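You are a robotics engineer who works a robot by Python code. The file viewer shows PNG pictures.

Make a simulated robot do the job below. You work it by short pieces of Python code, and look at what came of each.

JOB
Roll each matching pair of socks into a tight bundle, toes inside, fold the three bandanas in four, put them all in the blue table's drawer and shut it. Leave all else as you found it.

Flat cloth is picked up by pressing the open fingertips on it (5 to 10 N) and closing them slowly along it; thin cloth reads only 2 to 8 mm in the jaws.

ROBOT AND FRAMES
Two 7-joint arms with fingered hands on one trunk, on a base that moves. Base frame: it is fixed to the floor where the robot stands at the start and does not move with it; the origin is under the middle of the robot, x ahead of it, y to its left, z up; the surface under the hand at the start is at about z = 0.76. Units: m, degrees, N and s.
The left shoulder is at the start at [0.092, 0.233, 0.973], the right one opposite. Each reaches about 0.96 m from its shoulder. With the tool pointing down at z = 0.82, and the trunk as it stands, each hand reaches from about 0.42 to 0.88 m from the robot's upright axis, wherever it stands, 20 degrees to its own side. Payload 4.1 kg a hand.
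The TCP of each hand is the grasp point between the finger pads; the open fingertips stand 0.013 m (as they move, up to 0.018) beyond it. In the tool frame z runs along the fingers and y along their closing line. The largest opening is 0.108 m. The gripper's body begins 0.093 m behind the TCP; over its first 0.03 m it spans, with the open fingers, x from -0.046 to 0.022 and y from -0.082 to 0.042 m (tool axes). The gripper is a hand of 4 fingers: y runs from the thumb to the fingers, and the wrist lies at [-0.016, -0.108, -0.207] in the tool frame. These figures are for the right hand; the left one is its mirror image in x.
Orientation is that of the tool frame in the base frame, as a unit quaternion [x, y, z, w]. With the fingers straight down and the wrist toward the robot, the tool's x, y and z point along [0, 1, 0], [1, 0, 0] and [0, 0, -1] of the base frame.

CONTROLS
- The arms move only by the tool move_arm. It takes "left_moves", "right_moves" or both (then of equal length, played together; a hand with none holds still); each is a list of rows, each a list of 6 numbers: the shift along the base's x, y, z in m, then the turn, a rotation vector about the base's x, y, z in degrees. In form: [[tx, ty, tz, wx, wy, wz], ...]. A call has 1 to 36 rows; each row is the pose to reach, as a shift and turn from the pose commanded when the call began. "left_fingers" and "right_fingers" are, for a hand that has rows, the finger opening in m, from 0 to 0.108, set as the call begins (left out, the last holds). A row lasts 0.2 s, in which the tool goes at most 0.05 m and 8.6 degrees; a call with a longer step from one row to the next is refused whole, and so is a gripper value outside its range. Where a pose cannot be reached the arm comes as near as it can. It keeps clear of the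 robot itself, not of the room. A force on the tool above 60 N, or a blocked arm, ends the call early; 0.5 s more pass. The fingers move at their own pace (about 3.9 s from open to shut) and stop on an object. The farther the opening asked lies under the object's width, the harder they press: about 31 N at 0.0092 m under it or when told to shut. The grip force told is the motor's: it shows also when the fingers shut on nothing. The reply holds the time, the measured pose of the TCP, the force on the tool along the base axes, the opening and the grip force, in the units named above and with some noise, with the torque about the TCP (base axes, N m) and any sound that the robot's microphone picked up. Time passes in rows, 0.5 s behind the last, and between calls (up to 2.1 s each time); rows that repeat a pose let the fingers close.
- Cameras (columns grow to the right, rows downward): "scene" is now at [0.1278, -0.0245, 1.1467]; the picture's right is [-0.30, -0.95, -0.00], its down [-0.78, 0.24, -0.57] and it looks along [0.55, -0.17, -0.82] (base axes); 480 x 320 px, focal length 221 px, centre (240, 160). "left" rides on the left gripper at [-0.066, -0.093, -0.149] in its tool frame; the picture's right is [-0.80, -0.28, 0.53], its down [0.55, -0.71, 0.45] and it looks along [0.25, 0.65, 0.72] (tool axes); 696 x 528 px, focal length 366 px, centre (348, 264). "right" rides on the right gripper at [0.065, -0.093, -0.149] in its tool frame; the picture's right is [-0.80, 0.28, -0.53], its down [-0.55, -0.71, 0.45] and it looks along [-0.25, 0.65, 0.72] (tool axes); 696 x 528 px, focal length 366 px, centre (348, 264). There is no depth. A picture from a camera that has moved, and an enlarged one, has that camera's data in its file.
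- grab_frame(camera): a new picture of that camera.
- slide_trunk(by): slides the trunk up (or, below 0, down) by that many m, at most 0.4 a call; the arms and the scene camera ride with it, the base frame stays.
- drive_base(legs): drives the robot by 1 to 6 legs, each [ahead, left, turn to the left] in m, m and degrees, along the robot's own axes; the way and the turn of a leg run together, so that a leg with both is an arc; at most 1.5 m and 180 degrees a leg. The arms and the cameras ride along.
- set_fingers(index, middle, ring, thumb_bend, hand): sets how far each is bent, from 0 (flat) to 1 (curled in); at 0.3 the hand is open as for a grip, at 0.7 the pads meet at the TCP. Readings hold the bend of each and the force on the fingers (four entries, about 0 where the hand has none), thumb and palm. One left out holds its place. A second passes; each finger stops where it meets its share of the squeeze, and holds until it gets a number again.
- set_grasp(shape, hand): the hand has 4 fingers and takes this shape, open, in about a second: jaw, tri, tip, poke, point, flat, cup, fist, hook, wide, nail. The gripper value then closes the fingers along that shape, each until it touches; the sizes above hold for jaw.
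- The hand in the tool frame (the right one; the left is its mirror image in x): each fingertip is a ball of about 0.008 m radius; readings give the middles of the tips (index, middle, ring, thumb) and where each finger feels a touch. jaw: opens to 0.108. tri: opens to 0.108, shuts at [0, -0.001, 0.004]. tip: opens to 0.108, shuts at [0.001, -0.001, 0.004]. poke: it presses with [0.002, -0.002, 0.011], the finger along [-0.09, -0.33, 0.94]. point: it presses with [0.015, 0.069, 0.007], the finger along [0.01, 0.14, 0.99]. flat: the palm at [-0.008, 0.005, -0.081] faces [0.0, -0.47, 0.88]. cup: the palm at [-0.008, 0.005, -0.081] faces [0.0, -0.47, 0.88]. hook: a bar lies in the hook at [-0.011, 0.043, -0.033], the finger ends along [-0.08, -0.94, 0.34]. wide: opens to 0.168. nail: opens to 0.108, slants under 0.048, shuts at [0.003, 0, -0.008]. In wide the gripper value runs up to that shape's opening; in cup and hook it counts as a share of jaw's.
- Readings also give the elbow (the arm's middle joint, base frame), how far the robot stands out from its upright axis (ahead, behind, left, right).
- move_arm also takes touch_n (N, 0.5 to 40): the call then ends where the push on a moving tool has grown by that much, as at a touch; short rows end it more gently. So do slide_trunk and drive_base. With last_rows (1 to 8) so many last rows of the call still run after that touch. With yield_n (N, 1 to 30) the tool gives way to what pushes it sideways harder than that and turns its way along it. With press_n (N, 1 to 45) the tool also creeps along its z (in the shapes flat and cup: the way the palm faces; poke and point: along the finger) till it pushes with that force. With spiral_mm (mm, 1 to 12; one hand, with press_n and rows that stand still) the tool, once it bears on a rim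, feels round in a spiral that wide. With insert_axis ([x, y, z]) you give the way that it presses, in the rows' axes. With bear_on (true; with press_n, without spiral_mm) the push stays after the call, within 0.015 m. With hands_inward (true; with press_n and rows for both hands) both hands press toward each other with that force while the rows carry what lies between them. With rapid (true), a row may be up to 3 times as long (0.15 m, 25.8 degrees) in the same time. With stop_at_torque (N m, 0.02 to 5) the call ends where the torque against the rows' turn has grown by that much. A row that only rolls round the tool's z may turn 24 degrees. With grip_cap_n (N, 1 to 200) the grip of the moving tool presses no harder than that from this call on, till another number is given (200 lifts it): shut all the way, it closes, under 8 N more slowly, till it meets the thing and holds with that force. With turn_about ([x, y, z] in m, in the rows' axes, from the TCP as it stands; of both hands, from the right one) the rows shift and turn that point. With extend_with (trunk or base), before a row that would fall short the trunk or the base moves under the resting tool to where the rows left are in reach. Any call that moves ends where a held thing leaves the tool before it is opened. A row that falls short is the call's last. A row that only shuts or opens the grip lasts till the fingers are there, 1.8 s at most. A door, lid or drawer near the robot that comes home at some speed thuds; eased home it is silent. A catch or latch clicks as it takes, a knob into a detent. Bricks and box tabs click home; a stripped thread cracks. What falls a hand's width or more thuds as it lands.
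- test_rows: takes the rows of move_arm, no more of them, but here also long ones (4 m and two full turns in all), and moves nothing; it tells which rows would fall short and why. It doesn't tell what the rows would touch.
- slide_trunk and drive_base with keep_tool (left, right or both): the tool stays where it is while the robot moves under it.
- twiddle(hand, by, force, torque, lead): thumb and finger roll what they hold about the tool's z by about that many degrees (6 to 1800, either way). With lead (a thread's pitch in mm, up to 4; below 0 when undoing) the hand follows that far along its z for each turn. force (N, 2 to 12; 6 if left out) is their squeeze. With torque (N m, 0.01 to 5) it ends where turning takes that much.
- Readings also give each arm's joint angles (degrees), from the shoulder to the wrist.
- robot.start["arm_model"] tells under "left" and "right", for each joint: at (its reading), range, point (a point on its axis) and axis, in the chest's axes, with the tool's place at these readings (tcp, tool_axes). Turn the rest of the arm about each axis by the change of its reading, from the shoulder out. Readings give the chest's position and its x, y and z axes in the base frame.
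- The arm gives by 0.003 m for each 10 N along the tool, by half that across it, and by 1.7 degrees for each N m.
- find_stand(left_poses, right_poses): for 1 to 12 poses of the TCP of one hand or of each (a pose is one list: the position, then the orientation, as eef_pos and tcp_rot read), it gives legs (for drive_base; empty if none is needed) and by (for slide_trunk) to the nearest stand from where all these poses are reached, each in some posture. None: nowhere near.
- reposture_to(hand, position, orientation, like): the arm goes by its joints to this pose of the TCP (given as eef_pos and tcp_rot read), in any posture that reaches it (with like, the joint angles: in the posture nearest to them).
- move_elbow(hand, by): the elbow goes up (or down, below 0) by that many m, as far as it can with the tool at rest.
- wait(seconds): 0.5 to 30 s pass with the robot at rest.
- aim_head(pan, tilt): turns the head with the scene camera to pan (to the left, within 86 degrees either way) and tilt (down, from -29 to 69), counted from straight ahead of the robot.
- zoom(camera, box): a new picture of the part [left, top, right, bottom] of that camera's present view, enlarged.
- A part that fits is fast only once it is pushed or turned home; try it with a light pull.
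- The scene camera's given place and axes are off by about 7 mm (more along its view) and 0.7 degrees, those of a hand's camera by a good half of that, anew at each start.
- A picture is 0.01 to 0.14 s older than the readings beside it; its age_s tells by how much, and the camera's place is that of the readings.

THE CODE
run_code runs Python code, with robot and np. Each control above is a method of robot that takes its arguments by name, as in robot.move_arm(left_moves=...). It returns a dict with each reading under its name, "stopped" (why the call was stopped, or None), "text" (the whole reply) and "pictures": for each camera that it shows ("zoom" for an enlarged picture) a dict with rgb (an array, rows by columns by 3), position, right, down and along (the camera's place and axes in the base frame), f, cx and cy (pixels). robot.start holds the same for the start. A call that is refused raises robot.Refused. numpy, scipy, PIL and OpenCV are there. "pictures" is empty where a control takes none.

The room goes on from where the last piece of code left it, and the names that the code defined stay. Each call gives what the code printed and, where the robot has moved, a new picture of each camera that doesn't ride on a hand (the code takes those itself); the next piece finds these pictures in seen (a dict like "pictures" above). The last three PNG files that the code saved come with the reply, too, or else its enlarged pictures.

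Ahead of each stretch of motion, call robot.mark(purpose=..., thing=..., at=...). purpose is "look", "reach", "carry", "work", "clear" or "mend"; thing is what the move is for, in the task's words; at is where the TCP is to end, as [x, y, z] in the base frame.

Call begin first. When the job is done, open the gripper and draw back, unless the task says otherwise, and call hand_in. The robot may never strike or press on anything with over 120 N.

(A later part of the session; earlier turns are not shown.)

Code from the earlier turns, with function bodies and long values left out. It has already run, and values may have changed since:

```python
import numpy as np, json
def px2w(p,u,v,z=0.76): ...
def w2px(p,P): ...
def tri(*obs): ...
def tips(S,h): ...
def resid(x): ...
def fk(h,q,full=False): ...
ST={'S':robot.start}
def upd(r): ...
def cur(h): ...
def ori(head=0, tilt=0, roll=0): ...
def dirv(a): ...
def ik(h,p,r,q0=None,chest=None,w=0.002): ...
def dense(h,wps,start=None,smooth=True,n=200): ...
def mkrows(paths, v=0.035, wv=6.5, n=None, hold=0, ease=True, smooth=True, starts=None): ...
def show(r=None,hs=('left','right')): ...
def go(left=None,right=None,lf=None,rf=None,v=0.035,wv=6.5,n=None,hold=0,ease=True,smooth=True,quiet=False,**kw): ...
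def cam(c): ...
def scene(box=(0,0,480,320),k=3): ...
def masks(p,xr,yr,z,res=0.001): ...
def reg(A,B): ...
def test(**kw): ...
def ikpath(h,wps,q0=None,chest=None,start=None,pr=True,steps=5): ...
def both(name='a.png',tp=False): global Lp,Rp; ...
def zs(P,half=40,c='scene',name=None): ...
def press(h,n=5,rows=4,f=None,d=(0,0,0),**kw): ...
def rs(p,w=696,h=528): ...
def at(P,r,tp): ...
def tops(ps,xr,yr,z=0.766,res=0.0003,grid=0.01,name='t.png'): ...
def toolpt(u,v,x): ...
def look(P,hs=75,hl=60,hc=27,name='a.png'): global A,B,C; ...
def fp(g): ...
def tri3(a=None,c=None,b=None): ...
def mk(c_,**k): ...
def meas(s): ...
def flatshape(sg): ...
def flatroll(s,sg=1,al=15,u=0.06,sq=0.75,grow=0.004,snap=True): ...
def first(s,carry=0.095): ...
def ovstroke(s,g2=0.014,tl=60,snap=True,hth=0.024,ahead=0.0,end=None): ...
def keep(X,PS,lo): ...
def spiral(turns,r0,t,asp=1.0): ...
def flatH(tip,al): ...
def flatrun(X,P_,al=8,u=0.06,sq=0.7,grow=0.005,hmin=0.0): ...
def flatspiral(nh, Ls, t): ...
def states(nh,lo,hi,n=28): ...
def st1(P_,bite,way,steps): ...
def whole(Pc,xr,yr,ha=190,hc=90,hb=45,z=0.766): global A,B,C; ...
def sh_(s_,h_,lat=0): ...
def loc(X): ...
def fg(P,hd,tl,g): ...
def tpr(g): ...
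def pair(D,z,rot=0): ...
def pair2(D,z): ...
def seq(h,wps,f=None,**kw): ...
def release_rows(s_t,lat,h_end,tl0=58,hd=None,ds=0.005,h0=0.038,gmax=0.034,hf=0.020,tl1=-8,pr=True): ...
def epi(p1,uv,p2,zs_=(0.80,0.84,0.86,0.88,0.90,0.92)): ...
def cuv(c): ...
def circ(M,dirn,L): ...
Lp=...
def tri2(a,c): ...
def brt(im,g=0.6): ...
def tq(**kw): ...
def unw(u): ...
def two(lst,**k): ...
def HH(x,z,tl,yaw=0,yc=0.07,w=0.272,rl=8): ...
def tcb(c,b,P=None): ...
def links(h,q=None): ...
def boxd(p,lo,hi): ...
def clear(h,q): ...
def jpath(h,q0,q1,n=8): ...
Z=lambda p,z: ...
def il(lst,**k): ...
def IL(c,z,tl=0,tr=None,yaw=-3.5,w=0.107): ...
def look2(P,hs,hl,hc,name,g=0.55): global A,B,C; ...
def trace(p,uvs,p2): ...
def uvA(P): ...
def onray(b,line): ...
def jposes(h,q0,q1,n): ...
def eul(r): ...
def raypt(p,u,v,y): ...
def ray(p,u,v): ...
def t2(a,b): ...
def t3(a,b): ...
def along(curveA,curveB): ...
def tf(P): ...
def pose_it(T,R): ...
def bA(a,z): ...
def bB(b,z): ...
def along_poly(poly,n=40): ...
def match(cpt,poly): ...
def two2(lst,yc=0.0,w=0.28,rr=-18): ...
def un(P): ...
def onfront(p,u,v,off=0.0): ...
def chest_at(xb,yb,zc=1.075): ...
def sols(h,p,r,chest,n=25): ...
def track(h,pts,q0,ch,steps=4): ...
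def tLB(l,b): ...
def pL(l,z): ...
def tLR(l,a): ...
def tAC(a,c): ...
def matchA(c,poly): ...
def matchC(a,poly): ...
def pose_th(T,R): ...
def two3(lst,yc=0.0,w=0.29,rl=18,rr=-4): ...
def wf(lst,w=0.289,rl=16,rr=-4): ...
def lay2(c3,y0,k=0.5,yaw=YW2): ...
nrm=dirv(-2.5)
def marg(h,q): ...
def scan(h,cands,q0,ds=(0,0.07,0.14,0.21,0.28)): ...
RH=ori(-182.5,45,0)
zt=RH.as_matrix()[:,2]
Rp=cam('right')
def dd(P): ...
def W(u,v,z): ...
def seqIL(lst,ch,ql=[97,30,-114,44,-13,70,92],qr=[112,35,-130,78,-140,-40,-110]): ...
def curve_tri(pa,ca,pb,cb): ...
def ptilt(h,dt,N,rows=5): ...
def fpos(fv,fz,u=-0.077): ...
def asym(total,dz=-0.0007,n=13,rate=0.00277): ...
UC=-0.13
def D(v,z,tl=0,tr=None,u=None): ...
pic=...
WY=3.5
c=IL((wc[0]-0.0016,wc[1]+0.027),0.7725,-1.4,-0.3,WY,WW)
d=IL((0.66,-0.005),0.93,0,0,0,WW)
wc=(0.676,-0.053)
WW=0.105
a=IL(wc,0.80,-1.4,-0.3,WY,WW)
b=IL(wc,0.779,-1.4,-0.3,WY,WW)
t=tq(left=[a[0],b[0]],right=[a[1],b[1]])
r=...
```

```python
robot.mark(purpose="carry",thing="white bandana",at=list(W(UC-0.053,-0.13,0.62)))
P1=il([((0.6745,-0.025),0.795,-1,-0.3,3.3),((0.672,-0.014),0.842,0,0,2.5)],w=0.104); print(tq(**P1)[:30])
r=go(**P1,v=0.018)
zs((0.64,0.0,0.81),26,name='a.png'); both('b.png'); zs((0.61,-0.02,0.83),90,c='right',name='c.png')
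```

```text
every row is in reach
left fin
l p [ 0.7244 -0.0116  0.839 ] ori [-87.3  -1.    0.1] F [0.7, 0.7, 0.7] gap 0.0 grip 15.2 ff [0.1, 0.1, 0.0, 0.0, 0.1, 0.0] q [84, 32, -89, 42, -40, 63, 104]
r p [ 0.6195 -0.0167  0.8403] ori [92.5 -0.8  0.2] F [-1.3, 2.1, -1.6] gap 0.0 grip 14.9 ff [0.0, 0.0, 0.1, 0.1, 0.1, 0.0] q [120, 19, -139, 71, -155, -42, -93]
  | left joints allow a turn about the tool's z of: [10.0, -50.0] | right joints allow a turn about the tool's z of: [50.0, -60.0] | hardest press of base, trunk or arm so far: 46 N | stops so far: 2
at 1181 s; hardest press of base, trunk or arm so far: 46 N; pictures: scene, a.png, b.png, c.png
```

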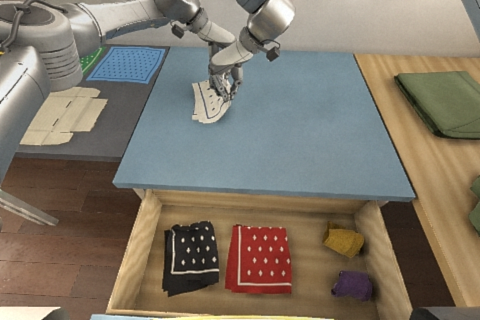

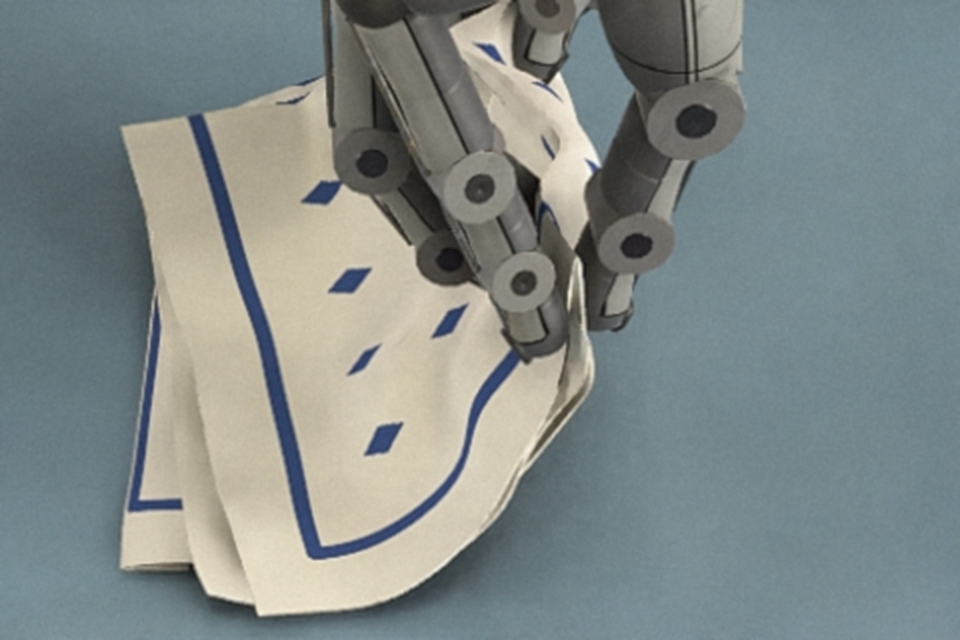

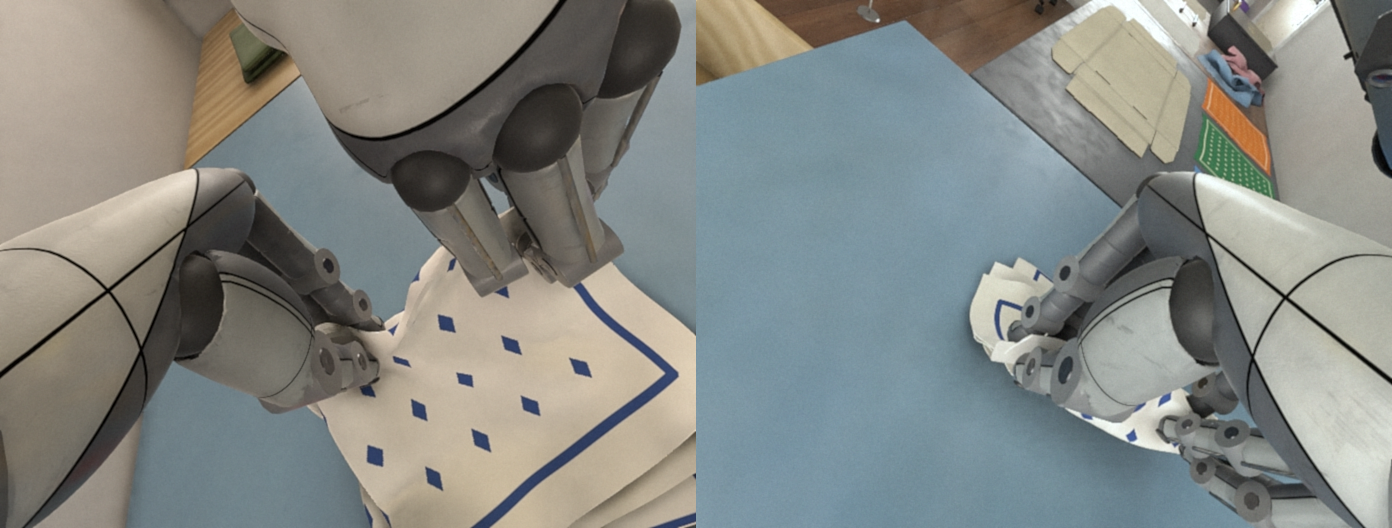

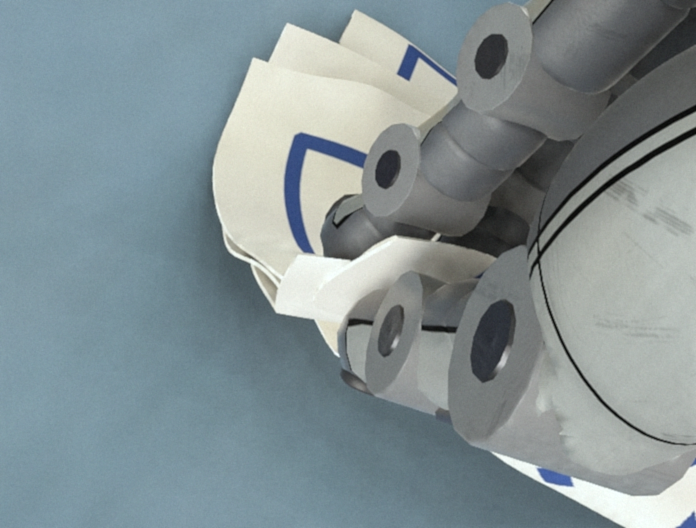

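```python
P1=il([((0.665,-0.003),0.89,0,0,0.5),((0.655,0.0),0.942,0,0,-2.5)],w=0.104); print(tq(**P1)[:30])
r=go(**P1,v=0.02)
Sz=zs((0.63,0.0,0.87),34,name='a.png'); both('b.png')
```

```text
every row is in reach
left fin
l p [ 0.7076 -0.003   0.9419] ori [-92.5  -0.8   0. ] F [-1.1, 0.7, 1.2] gap 0.0 grip 14.4 ff [0.1, 0.1, 0.1, 0.0, 0.1, 0.0] q [91, 37, -87, 45, -40, 72, 105]
r p [0.6021 0.0023 0.9417] ori [87.5 -1.1  0.1] F [0.3, 2.9, -1.6] gap 0.0 grip 15.4 ff [0.0, 0.1, 0.0, 0.0, 0.0, 0.0] q [132, 21, -140, 77, -152, -43, -84]
  | left joints allow a turn about the tool's z of: [20.0, -50.0] | right joints allow a turn about the tool's z of: [40.0, -70.0] | hardest press of base, trunk or arm so far: 46 N | stops so far: 2
at 1184 s; hardest press of base, trunk or arm so far: 46 N; pictures: scene, a.png, b.png
```

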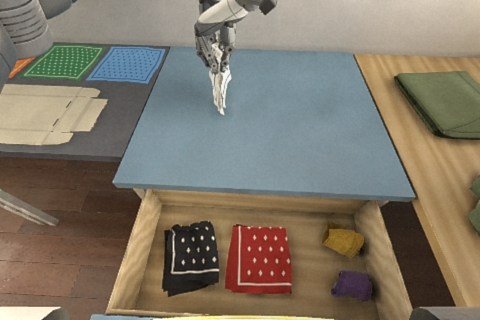

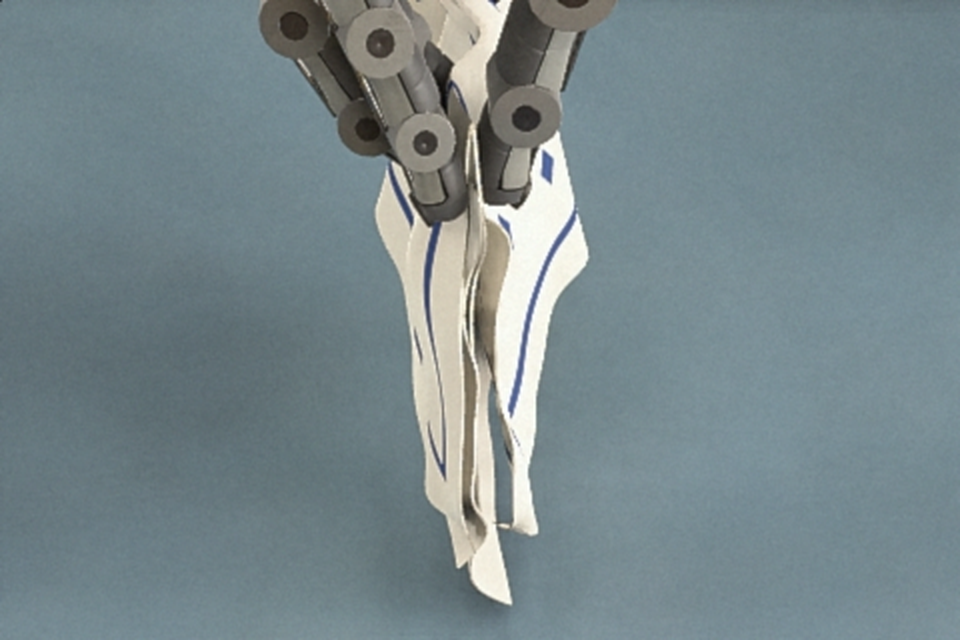

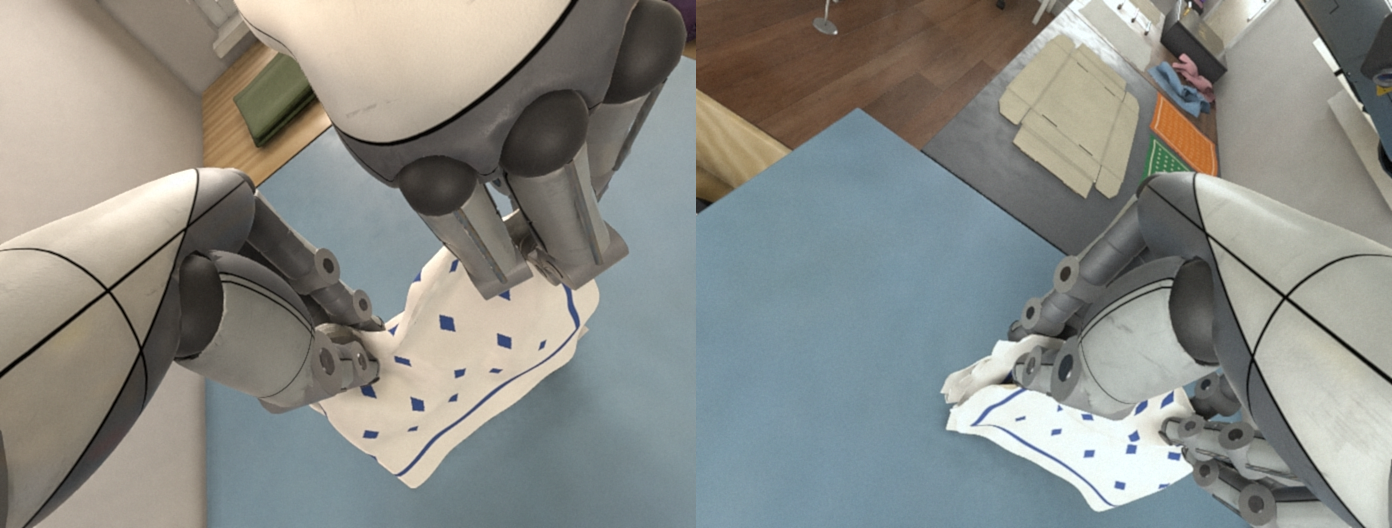

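```python
pr_=cur('right')[0]
for n,o in (('top',[(Sz,428/2,505/2),(Lp,597,307)]),('2nd',[(Sz,459/2,567/2),(Lp,590,330)]),('3rd',[(Sz,510/2,603/2),(Rp,941-696,393)]),('4th',[(Sz,536/2,533/2),(Rp,945-696,424)])):
    X=tri(*o); print(n,np.round(X[0]-pr_,3),X[1])
print('leg',px2w(pic,78,87,0.0))
UC=-0.13
v0=0.0
for xb,yb in ((-0.33,-0.09),(-0.35,-0.11)):
    print(xb,yb); seqIL([D(0.02,0.94),D(0.005,0.76),D(-0.06,0.70,-5,-5),D(-0.135,0.625,-12,-8),D(-0.17,0.66,-5,-3)],chest_at(xb,yb,1.075),ql=[91,45,-90,70,-43,58,116],qr=[137,26,-140,95,-145,-33,-93])
```

```text
top [-0.012  0.01  -0.106] [0.0037, 0.0037]
2nd [-0.005  0.006 -0.139] [0.0006, 0.0006]
3rd [-0.007 -0.002 -0.149] [0.0072, 0.0072]
4th [ 0.005 -0.018 -0.134] [0.0006, 0.0006]
leg [-0.6848 -0.4927 -0.    ]
-0.33 -0.09
 left
    [ 0.284 -0.088  0.94 ] [ 94  47 -90  81 -45  53 124] err 0.000 0.0 elb [0.11 0.29 1.17] wr [0.31 0.02 1.15]
    [ 0.284 -0.103  0.76 ] [ 80  39 -94  76 -50  42 117] err 0.000 0.0 elb [0.13 0.27 1.06] wr [0.3  0.01 0.97]
    [ 0.281 -0.168  0.7  ] [ 80  26 -99  66 -53  39 122] err 0.000 0.0 elb [0.14 0.19 1.04] wr [ 0.3  -0.07  0.91]
    [ 0.278 -0.243  0.625] [  78    7 -104   44  -53   43  122] err 0.000 0.0 elb [0.13 0.08 0.99] wr [ 0.3  -0.18  0.85]
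    [ 0.276 -0.278  0.66 ] [  79    8 -100   46  -51   41  120] err 0.000 0.0 elb [0.13 0.08 0.99] wr [ 0.3  -0.18  0.87]
 right
    [ 0.178 -0.083  0.94 ] [ 142   31 -140  107 -143  -29  -97] err 0.000 0.0 elb [ 0.01 -0.3   1.4 ] wr [ 0.19 -0.2   1.15]
    [ 0.177 -0.098  0.76 ] [ 115   31 -132  105 -146  -12 -111] err 0.000 0.0 elb [ 0.11 -0.34  1.26] wr [ 0.19 -0.21  0.97]
    [ 0.174 -0.163  0.7  ] [ 101   42 -129  104 -152  -13 -122] err 0.000 0.0 elb [ 0.12 -0.44  1.19] wr [ 0.18 -0.29  0.89]
    [ 0.171 -0.238  0.625] [  87   48 -128   97 -157  -19 -130] err 0.000 0.0 elb [ 0.1  -0.5   1.12] wr [ 0.18 -0.38  0.81]
    [ 0.169 -0.273  0.66 ] [  96   50 -135  102 -158  -19 -127] err 0.000 0.0 elb [ 0.1  -0.5   1.17] wr [ 0.18 -0.4   0.86]
-0.35 -0.11
 left
    [ 0.284 -0.088  0.94 ] [ 93  48 -90  77 -44  56 121] err 0.000 0.0 elb [0.09 0.28 1.16] wr [0.31 0.02 1.15]
    [ 0.284 -0.103  0.76 ] [ 78  40 -93  72 -48  45 113] err 0.000 0.0 elb [0.1  0.26 1.06] wr [0.3  0.01 0.97]
    [ 0.281 -0.168  0.7  ] [ 79  27 -98  63 -51  42 117] err 0.000 0.0 elb [0.12 0.18 1.03] wr [ 0.3  -0.07  0.91]
    [ 0.278 -0.243  0.625] [  77    8 -103   41  -51   45  118] err 0.000 0.0 elb [0.11 0.06 0.98] wr [ 0.3  -0.18  0.85]
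    [ 0.276 -0.278  0.66 ] [ 78   9 -99  44 -49  43 116] err 0.000 0.0 elb [0.11 0.07 0.99] wr [ 0.3  -0.18  0.87]
 right
    [ 0.178 -0.083  0.94 ] [ 141   28 -140  101 -144  -31  -94] err 0.000 0.0 elb [-0.   -0.31  1.4 ] wr [ 0.19 -0.2   1.15]
    [ 0.177 -0.098  0.76 ] [ 116   27 -133  100 -146  -14 -109] err 0.000 0.0 elb [ 0.1  -0.34  1.26] wr [ 0.19 -0.21  0.97]
    [ 0.174 -0.163  0.7  ] [ 102   38 -130  100 -151  -15 -120] err 0.000 0.0 elb [ 0.11 -0.43  1.19] wr [ 0.18 -0.29  0.89]
    [ 0.171 -0.238  0.625] [  88   45 -128   93 -156  -21 -129] err 0.000 0.0 elb [ 0.1  -0.5   1.11] wr [ 0.18 -0.38  0.81]
    [ 0.169 -0.273  0.66 ] [  97   46 -135   98 -156  -20 -126] err 0.000 0.0 elb [ 0.09 -0.49  1.17] wr [ 0.18 -0.4   0.86]
at 1184 s; hardest press of base, trunk or arm so far: 46 N; pictures: none, as the robot has not moved
```

```python
r=upd(robot.drive_base(legs=[[-0.31,-0.04,0]])); print(r['robot x, y, heading'],r['stopped'])
c_=(cur('left')[0]+cur('right')[0])/2; print(dd(c_))
UC=-0.133
PATH=[D(0.06,0.935,u=-0.10),D(0.055,0.87),D(0.048,0.79),D(0.035,0.752),D(0.018,0.735,-1,-1),D(-0.008,0.717,-3,-3)]
P1=il(PATH,w=0.104); t=tq(**P1); print(t[:60])
if t.startswith('every') and not r['stopped']:
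    r=go(**P1,v=0.028)
    zs(W(UC,0.01,0.65),32,name='a.png'); both('b.png'); zs(W(-0.15,0.0,0.61),150,c='right',name='c.png')
```

```text
[-0.3435, -0.0919, -0.3] None
[-0.0194  0.0717  0.9414]
every row is in reach
left fingertips at the last pose, as n
l p [ 0.2781 -0.1162  0.7175] ori [-92.4   1.8   0.1] F [0.4, 1.4, 1.2] gap 0.0 grip 14.9 ff [0.1, 0.0, 0.1, 0.1, 0.1, 0.0] q [77, 34, -94, 70, -54, 42, 118]
r p [ 0.1751 -0.1117  0.7167] ori [87.6 -4.   0.2] F [-1.0, 3.3, -2.1] gap 0.0 grip 15.3 ff [0.0, 0.1, 0.0, 0.0, 0.0, 0.1] q [108, 33, -131, 100, -146, -13, -118]
  | left joints allow a turn about the tool's z of: [80.0, -30.0] | right joints allow a turn about the tool's z of: [170.0, -70.0] | hardest press of base, trunk or arm so far: 46 N | stops so far: 2
at 1192 s; hardest press of base, trunk or arm so far: 46 N; pictures: scene, a.png, b.png, c.png
```

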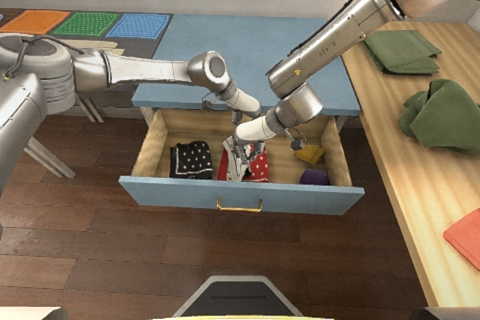

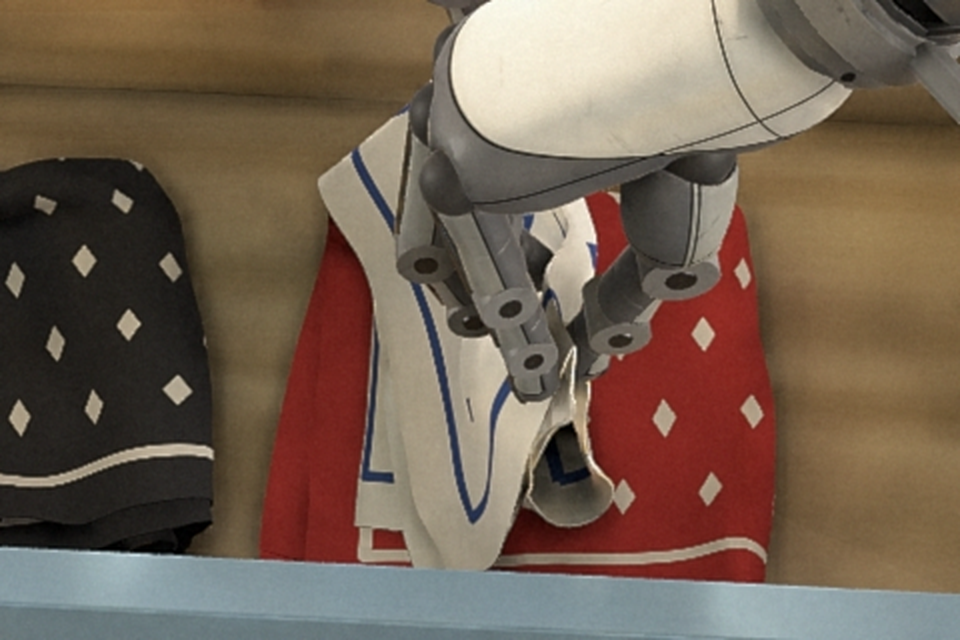

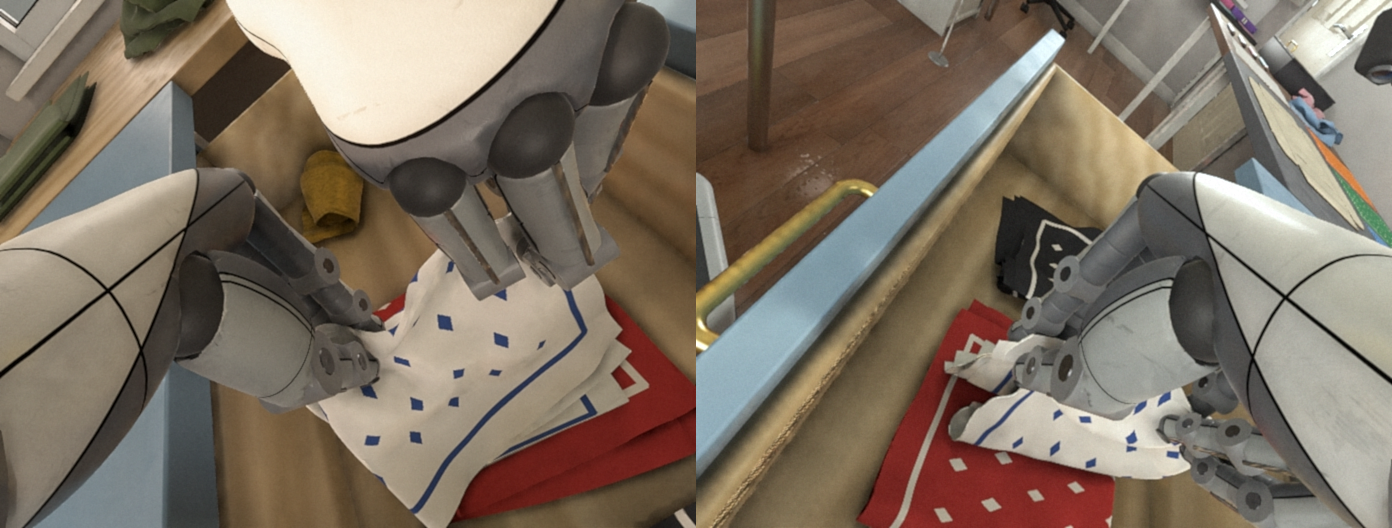

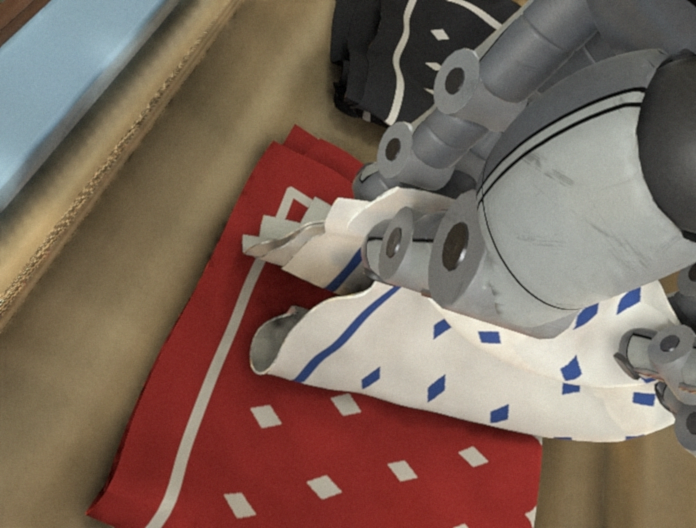

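```python
P1=il([D(-0.04,0.702,-5,-4),D(-0.072,0.678,-8,-6)],w=0.104); t=tq(**P1); print(t[:60])
r=go(**P1,v=0.016)
zs(W(UC,-0.03,0.63),30,name='a.png'); both('b.png'); zs(W(-0.16,-0.04,0.61),130,c='right',name='c.png')
```

```text
every row is in reach
left fingertips at the last pose, as n
l p [ 0.2757 -0.1792  0.6779] ori [-92.5   7.3  -0. ] F [-1.2, 0.4, 0.6] gap 0.0 grip 15.0 ff [0.0, 0.0, 0.0, 0.0, 0.1, 0.0] q [80, 22, -98, 60, -56, 42, 123]
r p [ 0.1715 -0.1754  0.6781] ori [87.1 -6.9 -0.2] F [1.7, 2.7, 0.8] gap 0.0 grip 15.1 ff [0.0, 0.0, 0.0, 0.1, 0.1, 0.0] q [99, 41, -130, 100, -150, -15, -126]
  | left joints allow a turn about the tool's z of: [40.0, -30.0] | right joints allow a turn about the tool's z of: [170.0, -60.0] | hardest press of base, trunk or arm so far: 46 N | stops so far: 2
at 1194 s; hardest press of base, trunk or arm so far: 46 N; pictures: scene, a.png, b.png, c.png
```

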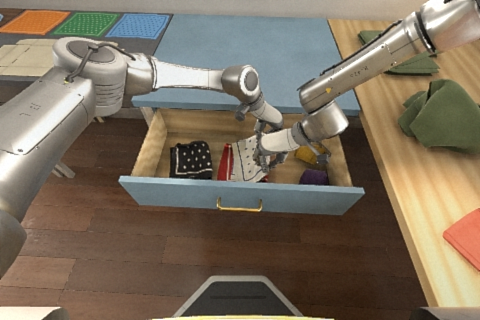

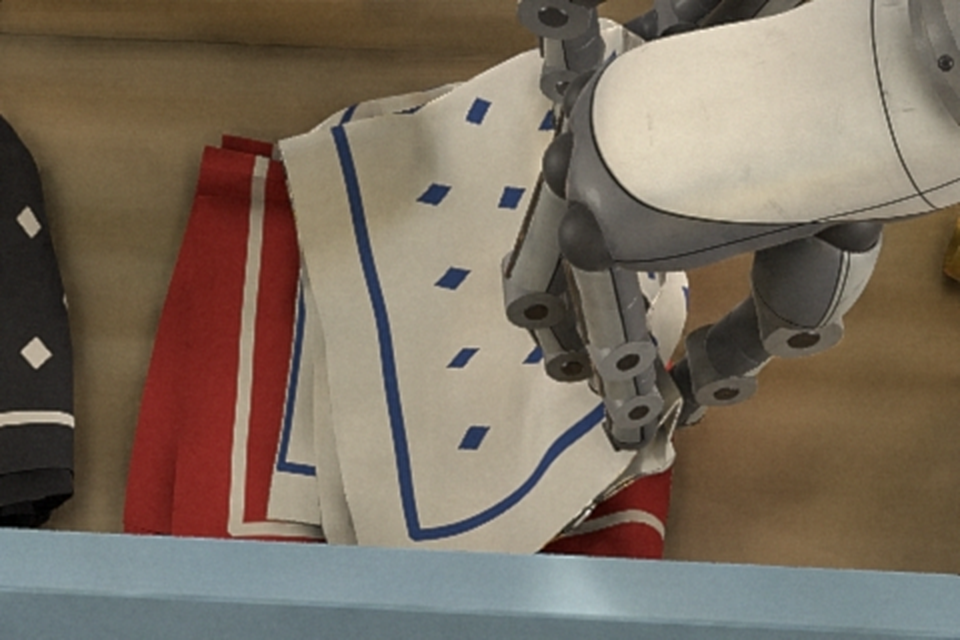

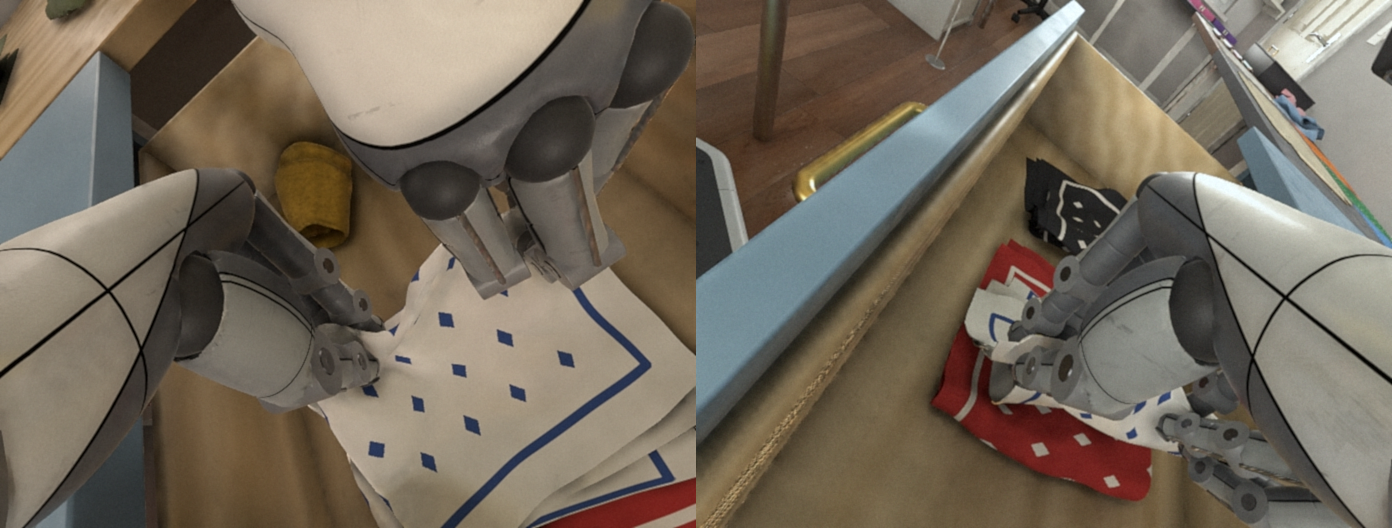

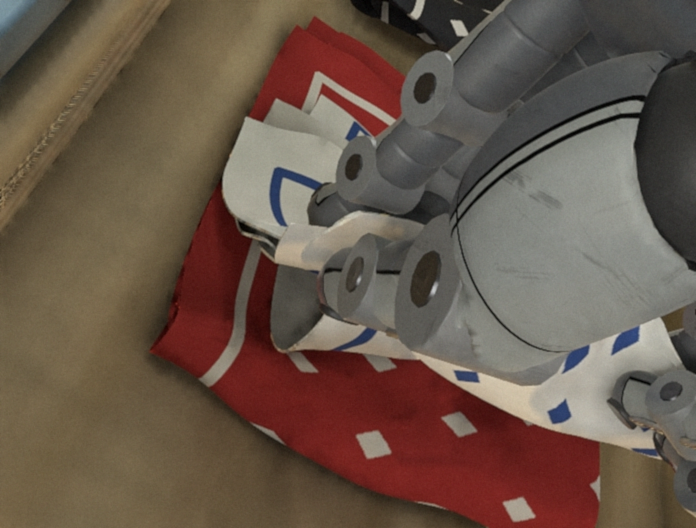

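```python
P1=il([D(-0.093,0.654,-11,-10),D(-0.108,0.632,-14,-14)],w=0.104); t=tq(**P1); print(t[:60])
if t.startswith('every'):
    r=go(**P1,v=0.014)
    zs(W(UC,-0.05,0.62),30,name='a.png'); both('b.png'); zs(W(-0.16,-0.06,0.61),150,c='right',name='c.png')
```

```text
every row is in reach
left fingertips at the last pose, as n
l p [ 0.2751 -0.2158  0.6316] ori [-92.4  12.9  -0.2] F [-1.0, 2.4, 1.1] gap 0.0 grip 14.9 ff [0.0, 0.0, 0.0, 0.0, 0.0, 0.1] q [79, 11, -102, 46, -56, 45, 123]
r p [ 0.1705 -0.2101  0.6321] ori [ 88.  -15.3  -0.4] F [0.6, 1.9, 0.4] gap 0.0 grip 15.1 ff [0.0, 0.1, 0.0, 0.0, 0.0, 0.1] q [86, 47, -126, 93, -150, -25, -137]
  | left joints allow a turn about the tool's z of: [20.0, -30.0] | right joints allow a turn about the tool's z of: [180.0, -60.0] | hardest press of base, trunk or arm so far: 46 N | stops so far: 2
at 1196 s; hardest press of base, trunk or arm so far: 46 N; pictures: scene, a.png, b.png, c.png
```

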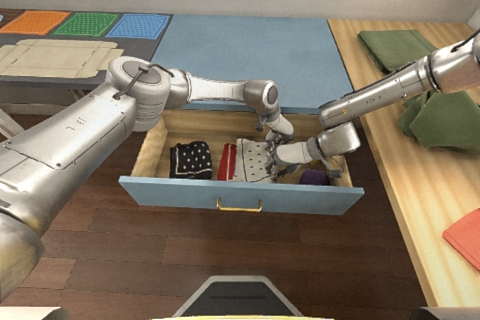

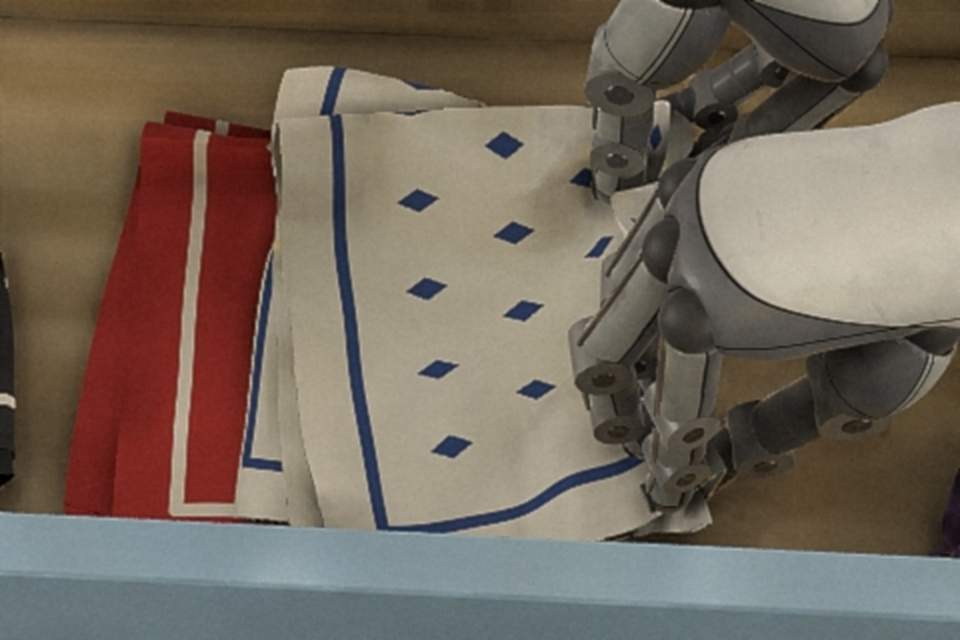

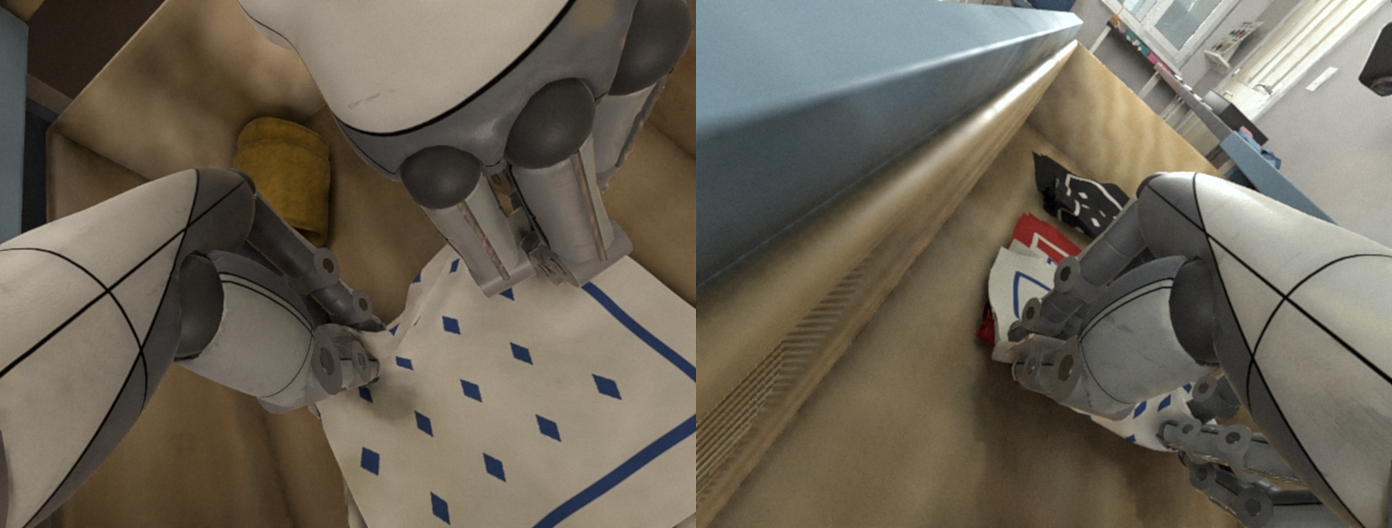

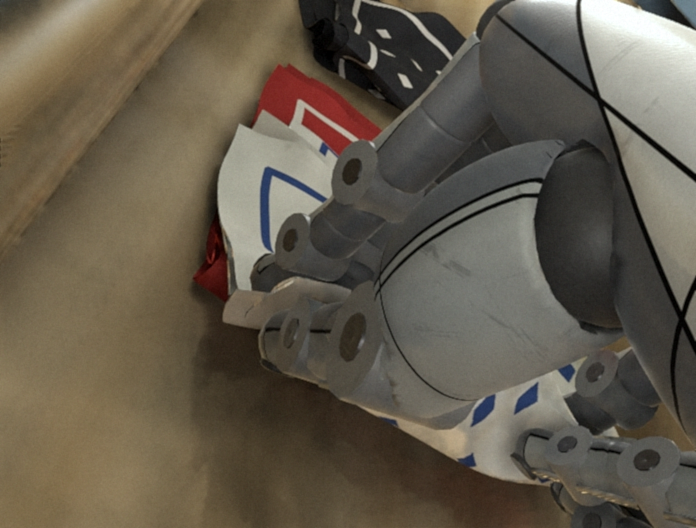

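```python
a=IL(*D(-0.106,0.629,-14,-14),w=0.104); b=IL(*D(-0.097,0.628,-14,-14),w=0.104)
r=go(left=[a[0]],right=[b[1]],n=3,quiet=True)
robot.mark(purpose="clear",thing="white bandana",at=list(W(UC-0.053,-0.15,0.76)))
a=IL(*D(-0.113,0.629,-14,-14),w=0.104); b=IL(*D(-0.106,0.629,-14,-14),w=0.104)
r=go(left=[a[0]],right=[b[1]],lf=0.03,rf=0.03,n=6,ease=False,quiet=True)
P1=il([D(-0.134,0.635,-12,-11),D(-0.148,0.66,-8,-6),D(-0.15,0.77,-2,-2)],w=0.104); t=tq(**P1); print(t[:100])
if t.startswith('every'):
    r=go(**P1,v=0.018)
    Zs=zs(W(UC,-0.05,0.61),30,name='a.png'); both('b.png')
    Zr=zs(W(-0.17,-0.06,0.60),110,c='right',name='c.png')
```

```text
every row is in reach
left fingertips at the last pose, as now bent (base frame): [[0.262, -0.279, 0
l p [ 0.2725 -0.257   0.7701] ori [-93.    1.1  -0.1] F [-0.9, 1.3, 0.5] gap 0.0309 grip 0.1 ff [0.0, 0.0, 0.0, 0.0, 0.1, 0.0] q [86, 19, -93, 60, -52, 44, 126]
r p [ 0.1686 -0.2533  0.77  ] ori [87.6 -3.4 -0. ] F [-0.1, 2.1, -1.1] gap 0.0309 grip 0.1 ff [0.0, 0.0, 0.0, 0.1, 0.1, 0.0] q [116, 48, -143, 107, -151, -24, -122]
  | left joints allow a turn about the tool's z of: [40.0, -30.0] | right joints allow a turn about the tool's z of: [170.0, -40.0] | hardest press of base, trunk or arm so far: 46 N | stops so far: 2
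at 1202 s; hardest press of base, trunk or arm so far: 46 N; pictures: scene, a.png, b.png, c.png
```

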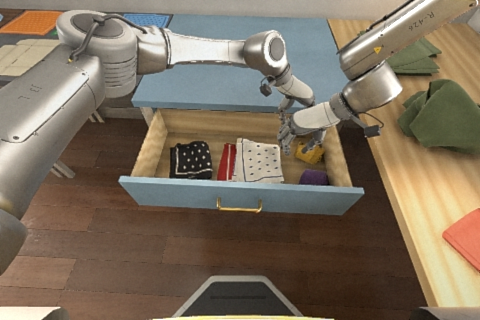

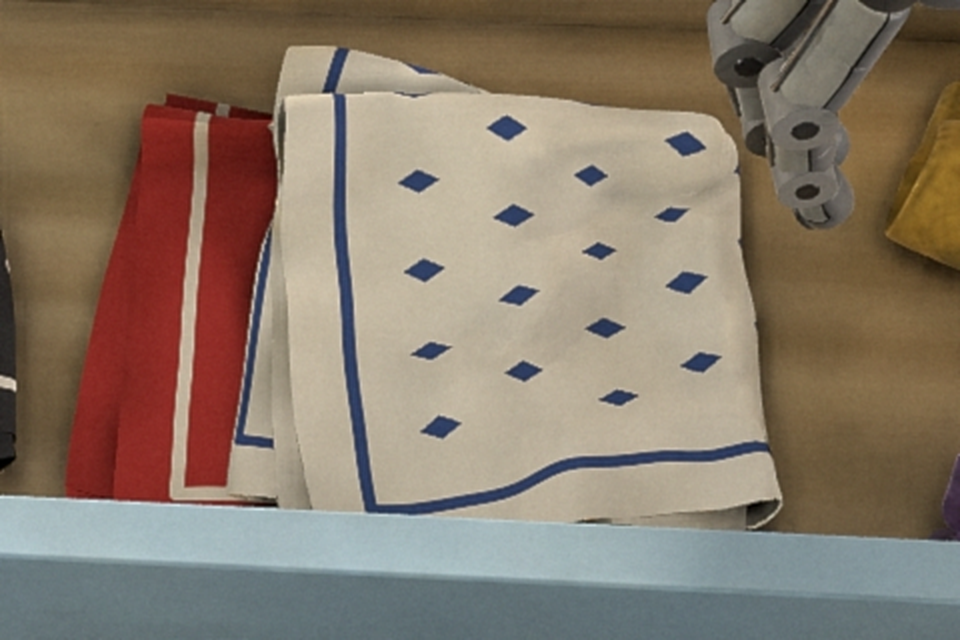

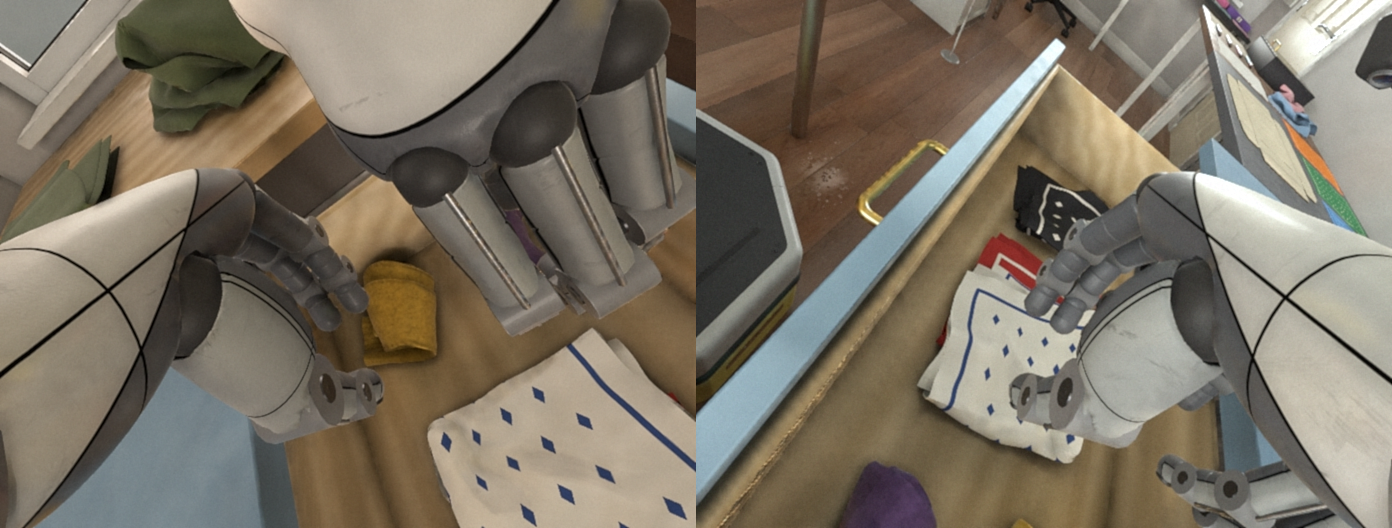

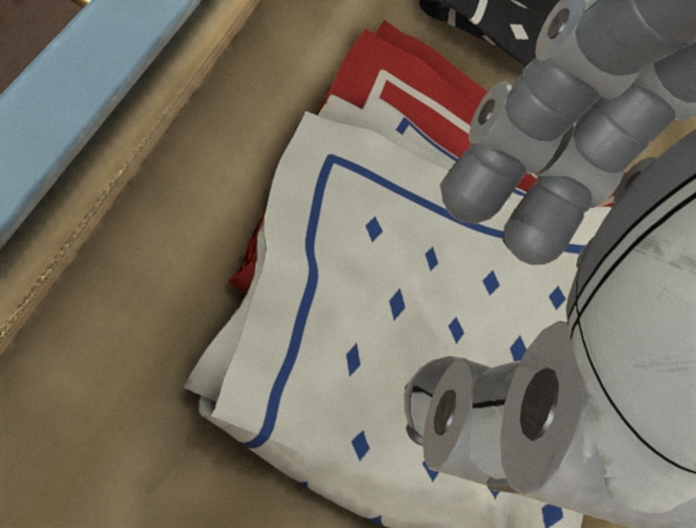

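```python
print(px2w(Rp,936-696,143,0.659),px2w(Rp,861-696,208,0.659))
Hs=zs((0.04,-0.095,0.659),22,name='a.png')
HO=np.array([0.3262,-0.107,0.659])-0.2875*nrm; print(HO, np.round(np.array(w2px(Hs,HO))*2))
TG=HO+0.006*zt
LW=[(np.array([0.27,-0.19,0.83]),ori(-97,3,0)),(np.array([0.22,-0.09,0.87]),ori(-115,10,0)),(np.array([0.11,-0.06,0.86]),ori(-145,24,0)),(np.array([0.01,-0.08,0.79]),ori(-174,39,0)),(TG-0.07*zt,RH)]
p0,r0=cur('right')
RW=[(np.array([0.165,-0.28,0.82]),ori(87,-3,0)),(np.array([0.16,-0.33,0.87]),ori(84,-3,0)),(np.array([0.155,-0.36,0.895]),ori(80,-3,0)),(np.array([0.15,-0.37,0.905]),ori(78,-3,0)),(np.array([0.15,-0.372,0.908]),ori(77,-3,0))]
o=ikpath('left',LW+[(TG,RH),(TG+0.15*nrm,RH),(TG+0.29*nrm,RH)]); _=ikpath('right',RW)
print(tq(left=LW,right=RW)[:300])
```

```text
[ 0.0458 -0.0301  0.659 ] [ 0.0361 -0.153   0.659 ]
[ 0.039  -0.0945  0.659 ] [478. 325.]
l [ 0.27 -0.19  0.83] [-97.   3.  -0.] [ 89  29 -92  68 -52  51 124] err 0.000 0.0 elb [0.13 0.19 1.1 ]
l [ 0.22 -0.09  0.87] [-115.   10.    0.] [ 92  41 -91  83 -54  62 113] err 0.000 0.0 elb [0.11 0.26 1.15]
l [ 0.11 -0.06  0.86] [-145.   24.    0.] [ 98  43 -95 106 -67  65 109] err 0.000 0.0 elb [0.1  0.25 1.19]
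l [ 0.01 -0.08  0.79] [-174.   39.    0.] [ 103   26 -100  124  -94   62  123] err 0.000 0.0 elb [0.12 0.14 1.18]
l [-0.0062 -0.0925  0.7043] [178.  45.  -0.] [  96   14 -107  123 -113   64  132] err 0.000 0.0 elb [0.13 0.08 1.12]
l [ 0.0432 -0.0946  0.6548] [178.  45.  -0.] [  93   15 -112  113 -114   58  123] err 0.000 0.0 elb [0.13 0.1  1.09]
l [ 0.1931 -0.1012  0.6548] [178.  45.  -0.] [  91   22 -111   90  -98   51   89] err 0.000 0.0 elb [0.13 0.14 1.09]
l [ 0.3329 -0.1073  0.6548] [178.  45.  -0.] [  85   19 -106   61  -85   55   57] err 0.000 0.0 elb [0.13 0.13 1.05]
r [ 0.165 -0.28   0.82 ] [87. -3.  0.] [ 122   54 -145  111 -161  -27 -111] err 0.000 0.0 elb [ 0.03 -0.49  1.31]
r [ 0.16 -0.33  0.87] [84. -3.  0.] [ 124   63 -145  111 -162  -30 -111] err 0.034 5.7 elb [-0.01 -0.53  1.32]
r [ 0.155 -0.36   0.895] [80. -3.  0.] [ 124   68 -145  111 -162  -31 -110] err 0.054 9.1 elb [-0.03 -0.56  1.31]
r [ 0.15  -0.37   0.905] [78. -3. -0.] [ 124   70 -145  111 -162  -31 -109] err 0.062 10.4 elb [-0.04 -0.57  1.31]
r [ 0.15  -0.372  0.908] [77. -3.  0.] [ 124   71 -145  111 -162  -30 -108] err 0.063 10.6 elb [-0.04 -0.57  1.31]
right hand would fall short: row 2, 3, 4, 5 (row 2: joint 3, 5 at its end (1 is at the shoulder); short by 0.043 m and 2.0 degrees; another posture of the arm reaches the last pose; with extend_with the robot looks for a place from which the rows are in reach)
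left fingertips at the last pose, as no
at 1202 s; hardest press of base, trunk or arm so far: 46 N; pictures: scene, a.png
```

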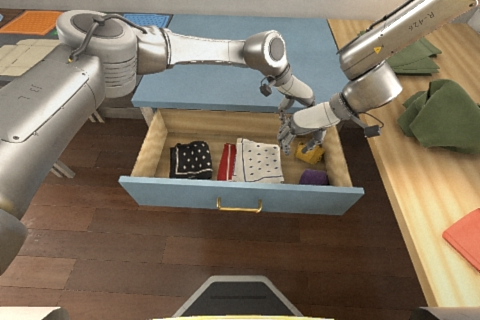

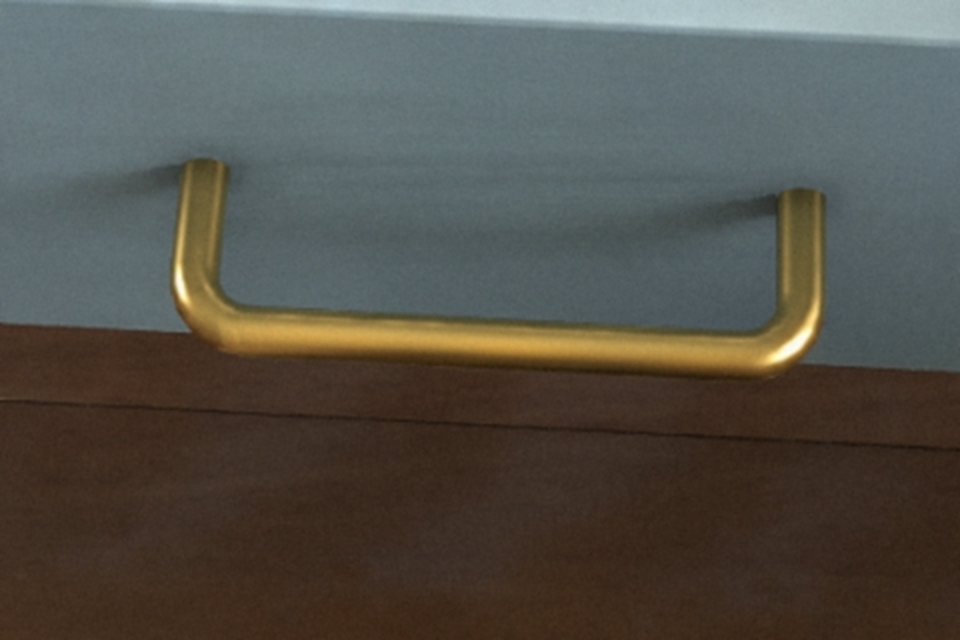

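```python
RW=[(np.array([0.168,-0.275,0.83]),ori(85,-10,0)),(np.array([0.165,-0.32,0.89]),ori(78,-22,0))]
t=tq(left=LW[:2],right=RW); print(t[:200])
if t.startswith('every'):
    robot.mark(purpose="reach",thing="drawer handle",at=list(TG))
    r=go(left=LW[:2],right=RW,lf=0.036,v=0.04,wv=7)
    both('a.png')
    Yl=zs(W(-0.12,-0.24,0.60),85,c='left',name='b.png')
    Zs=zs(W(-0.12,0.0,0.60),75,name='c.png')
```

```text
every row is in reach
left fingertips at the last pose, as now bent (base frame): [[0.202, -0.106, 0.862], [0.219, -0.114, 0.862], [0.235, -0.123, 0.866], [0.231, -0.068, 0.871]]
right fingertips at t
l p [ 0.2194 -0.0897  0.8707] ori [-114.8    9.8    0.3] F [1.0, 1.6, 0.6] gap 0.0363 grip 0.0 ff [0.0, 0.0, 0.1, 0.0, 0.1, 0.0] q [92, 42, -91, 84, -54, 62, 113]
r p [ 0.1649 -0.3201  0.8895] ori [ 77.9 -21.7  -0.1] F [-1.2, 3.1, -0.7] gap 0.0309 grip 0.1 ff [0.1, 0.0, 0.0, 0.0, 0.1, 0.0] q [125, 74, -147, 111, -152, -37, -119]
  | left joints allow a turn about the tool's z of: [310.0, -40.0] | right joints allow a turn about the tool's z of: [360.0, -40.0] | hardest press of base, trunk or arm so far: 46 N | stops so far: 2
at 1204 s; hardest press of base, trunk or arm so far: 46 N; pictures: scene, a.png, b.png, c.png
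```

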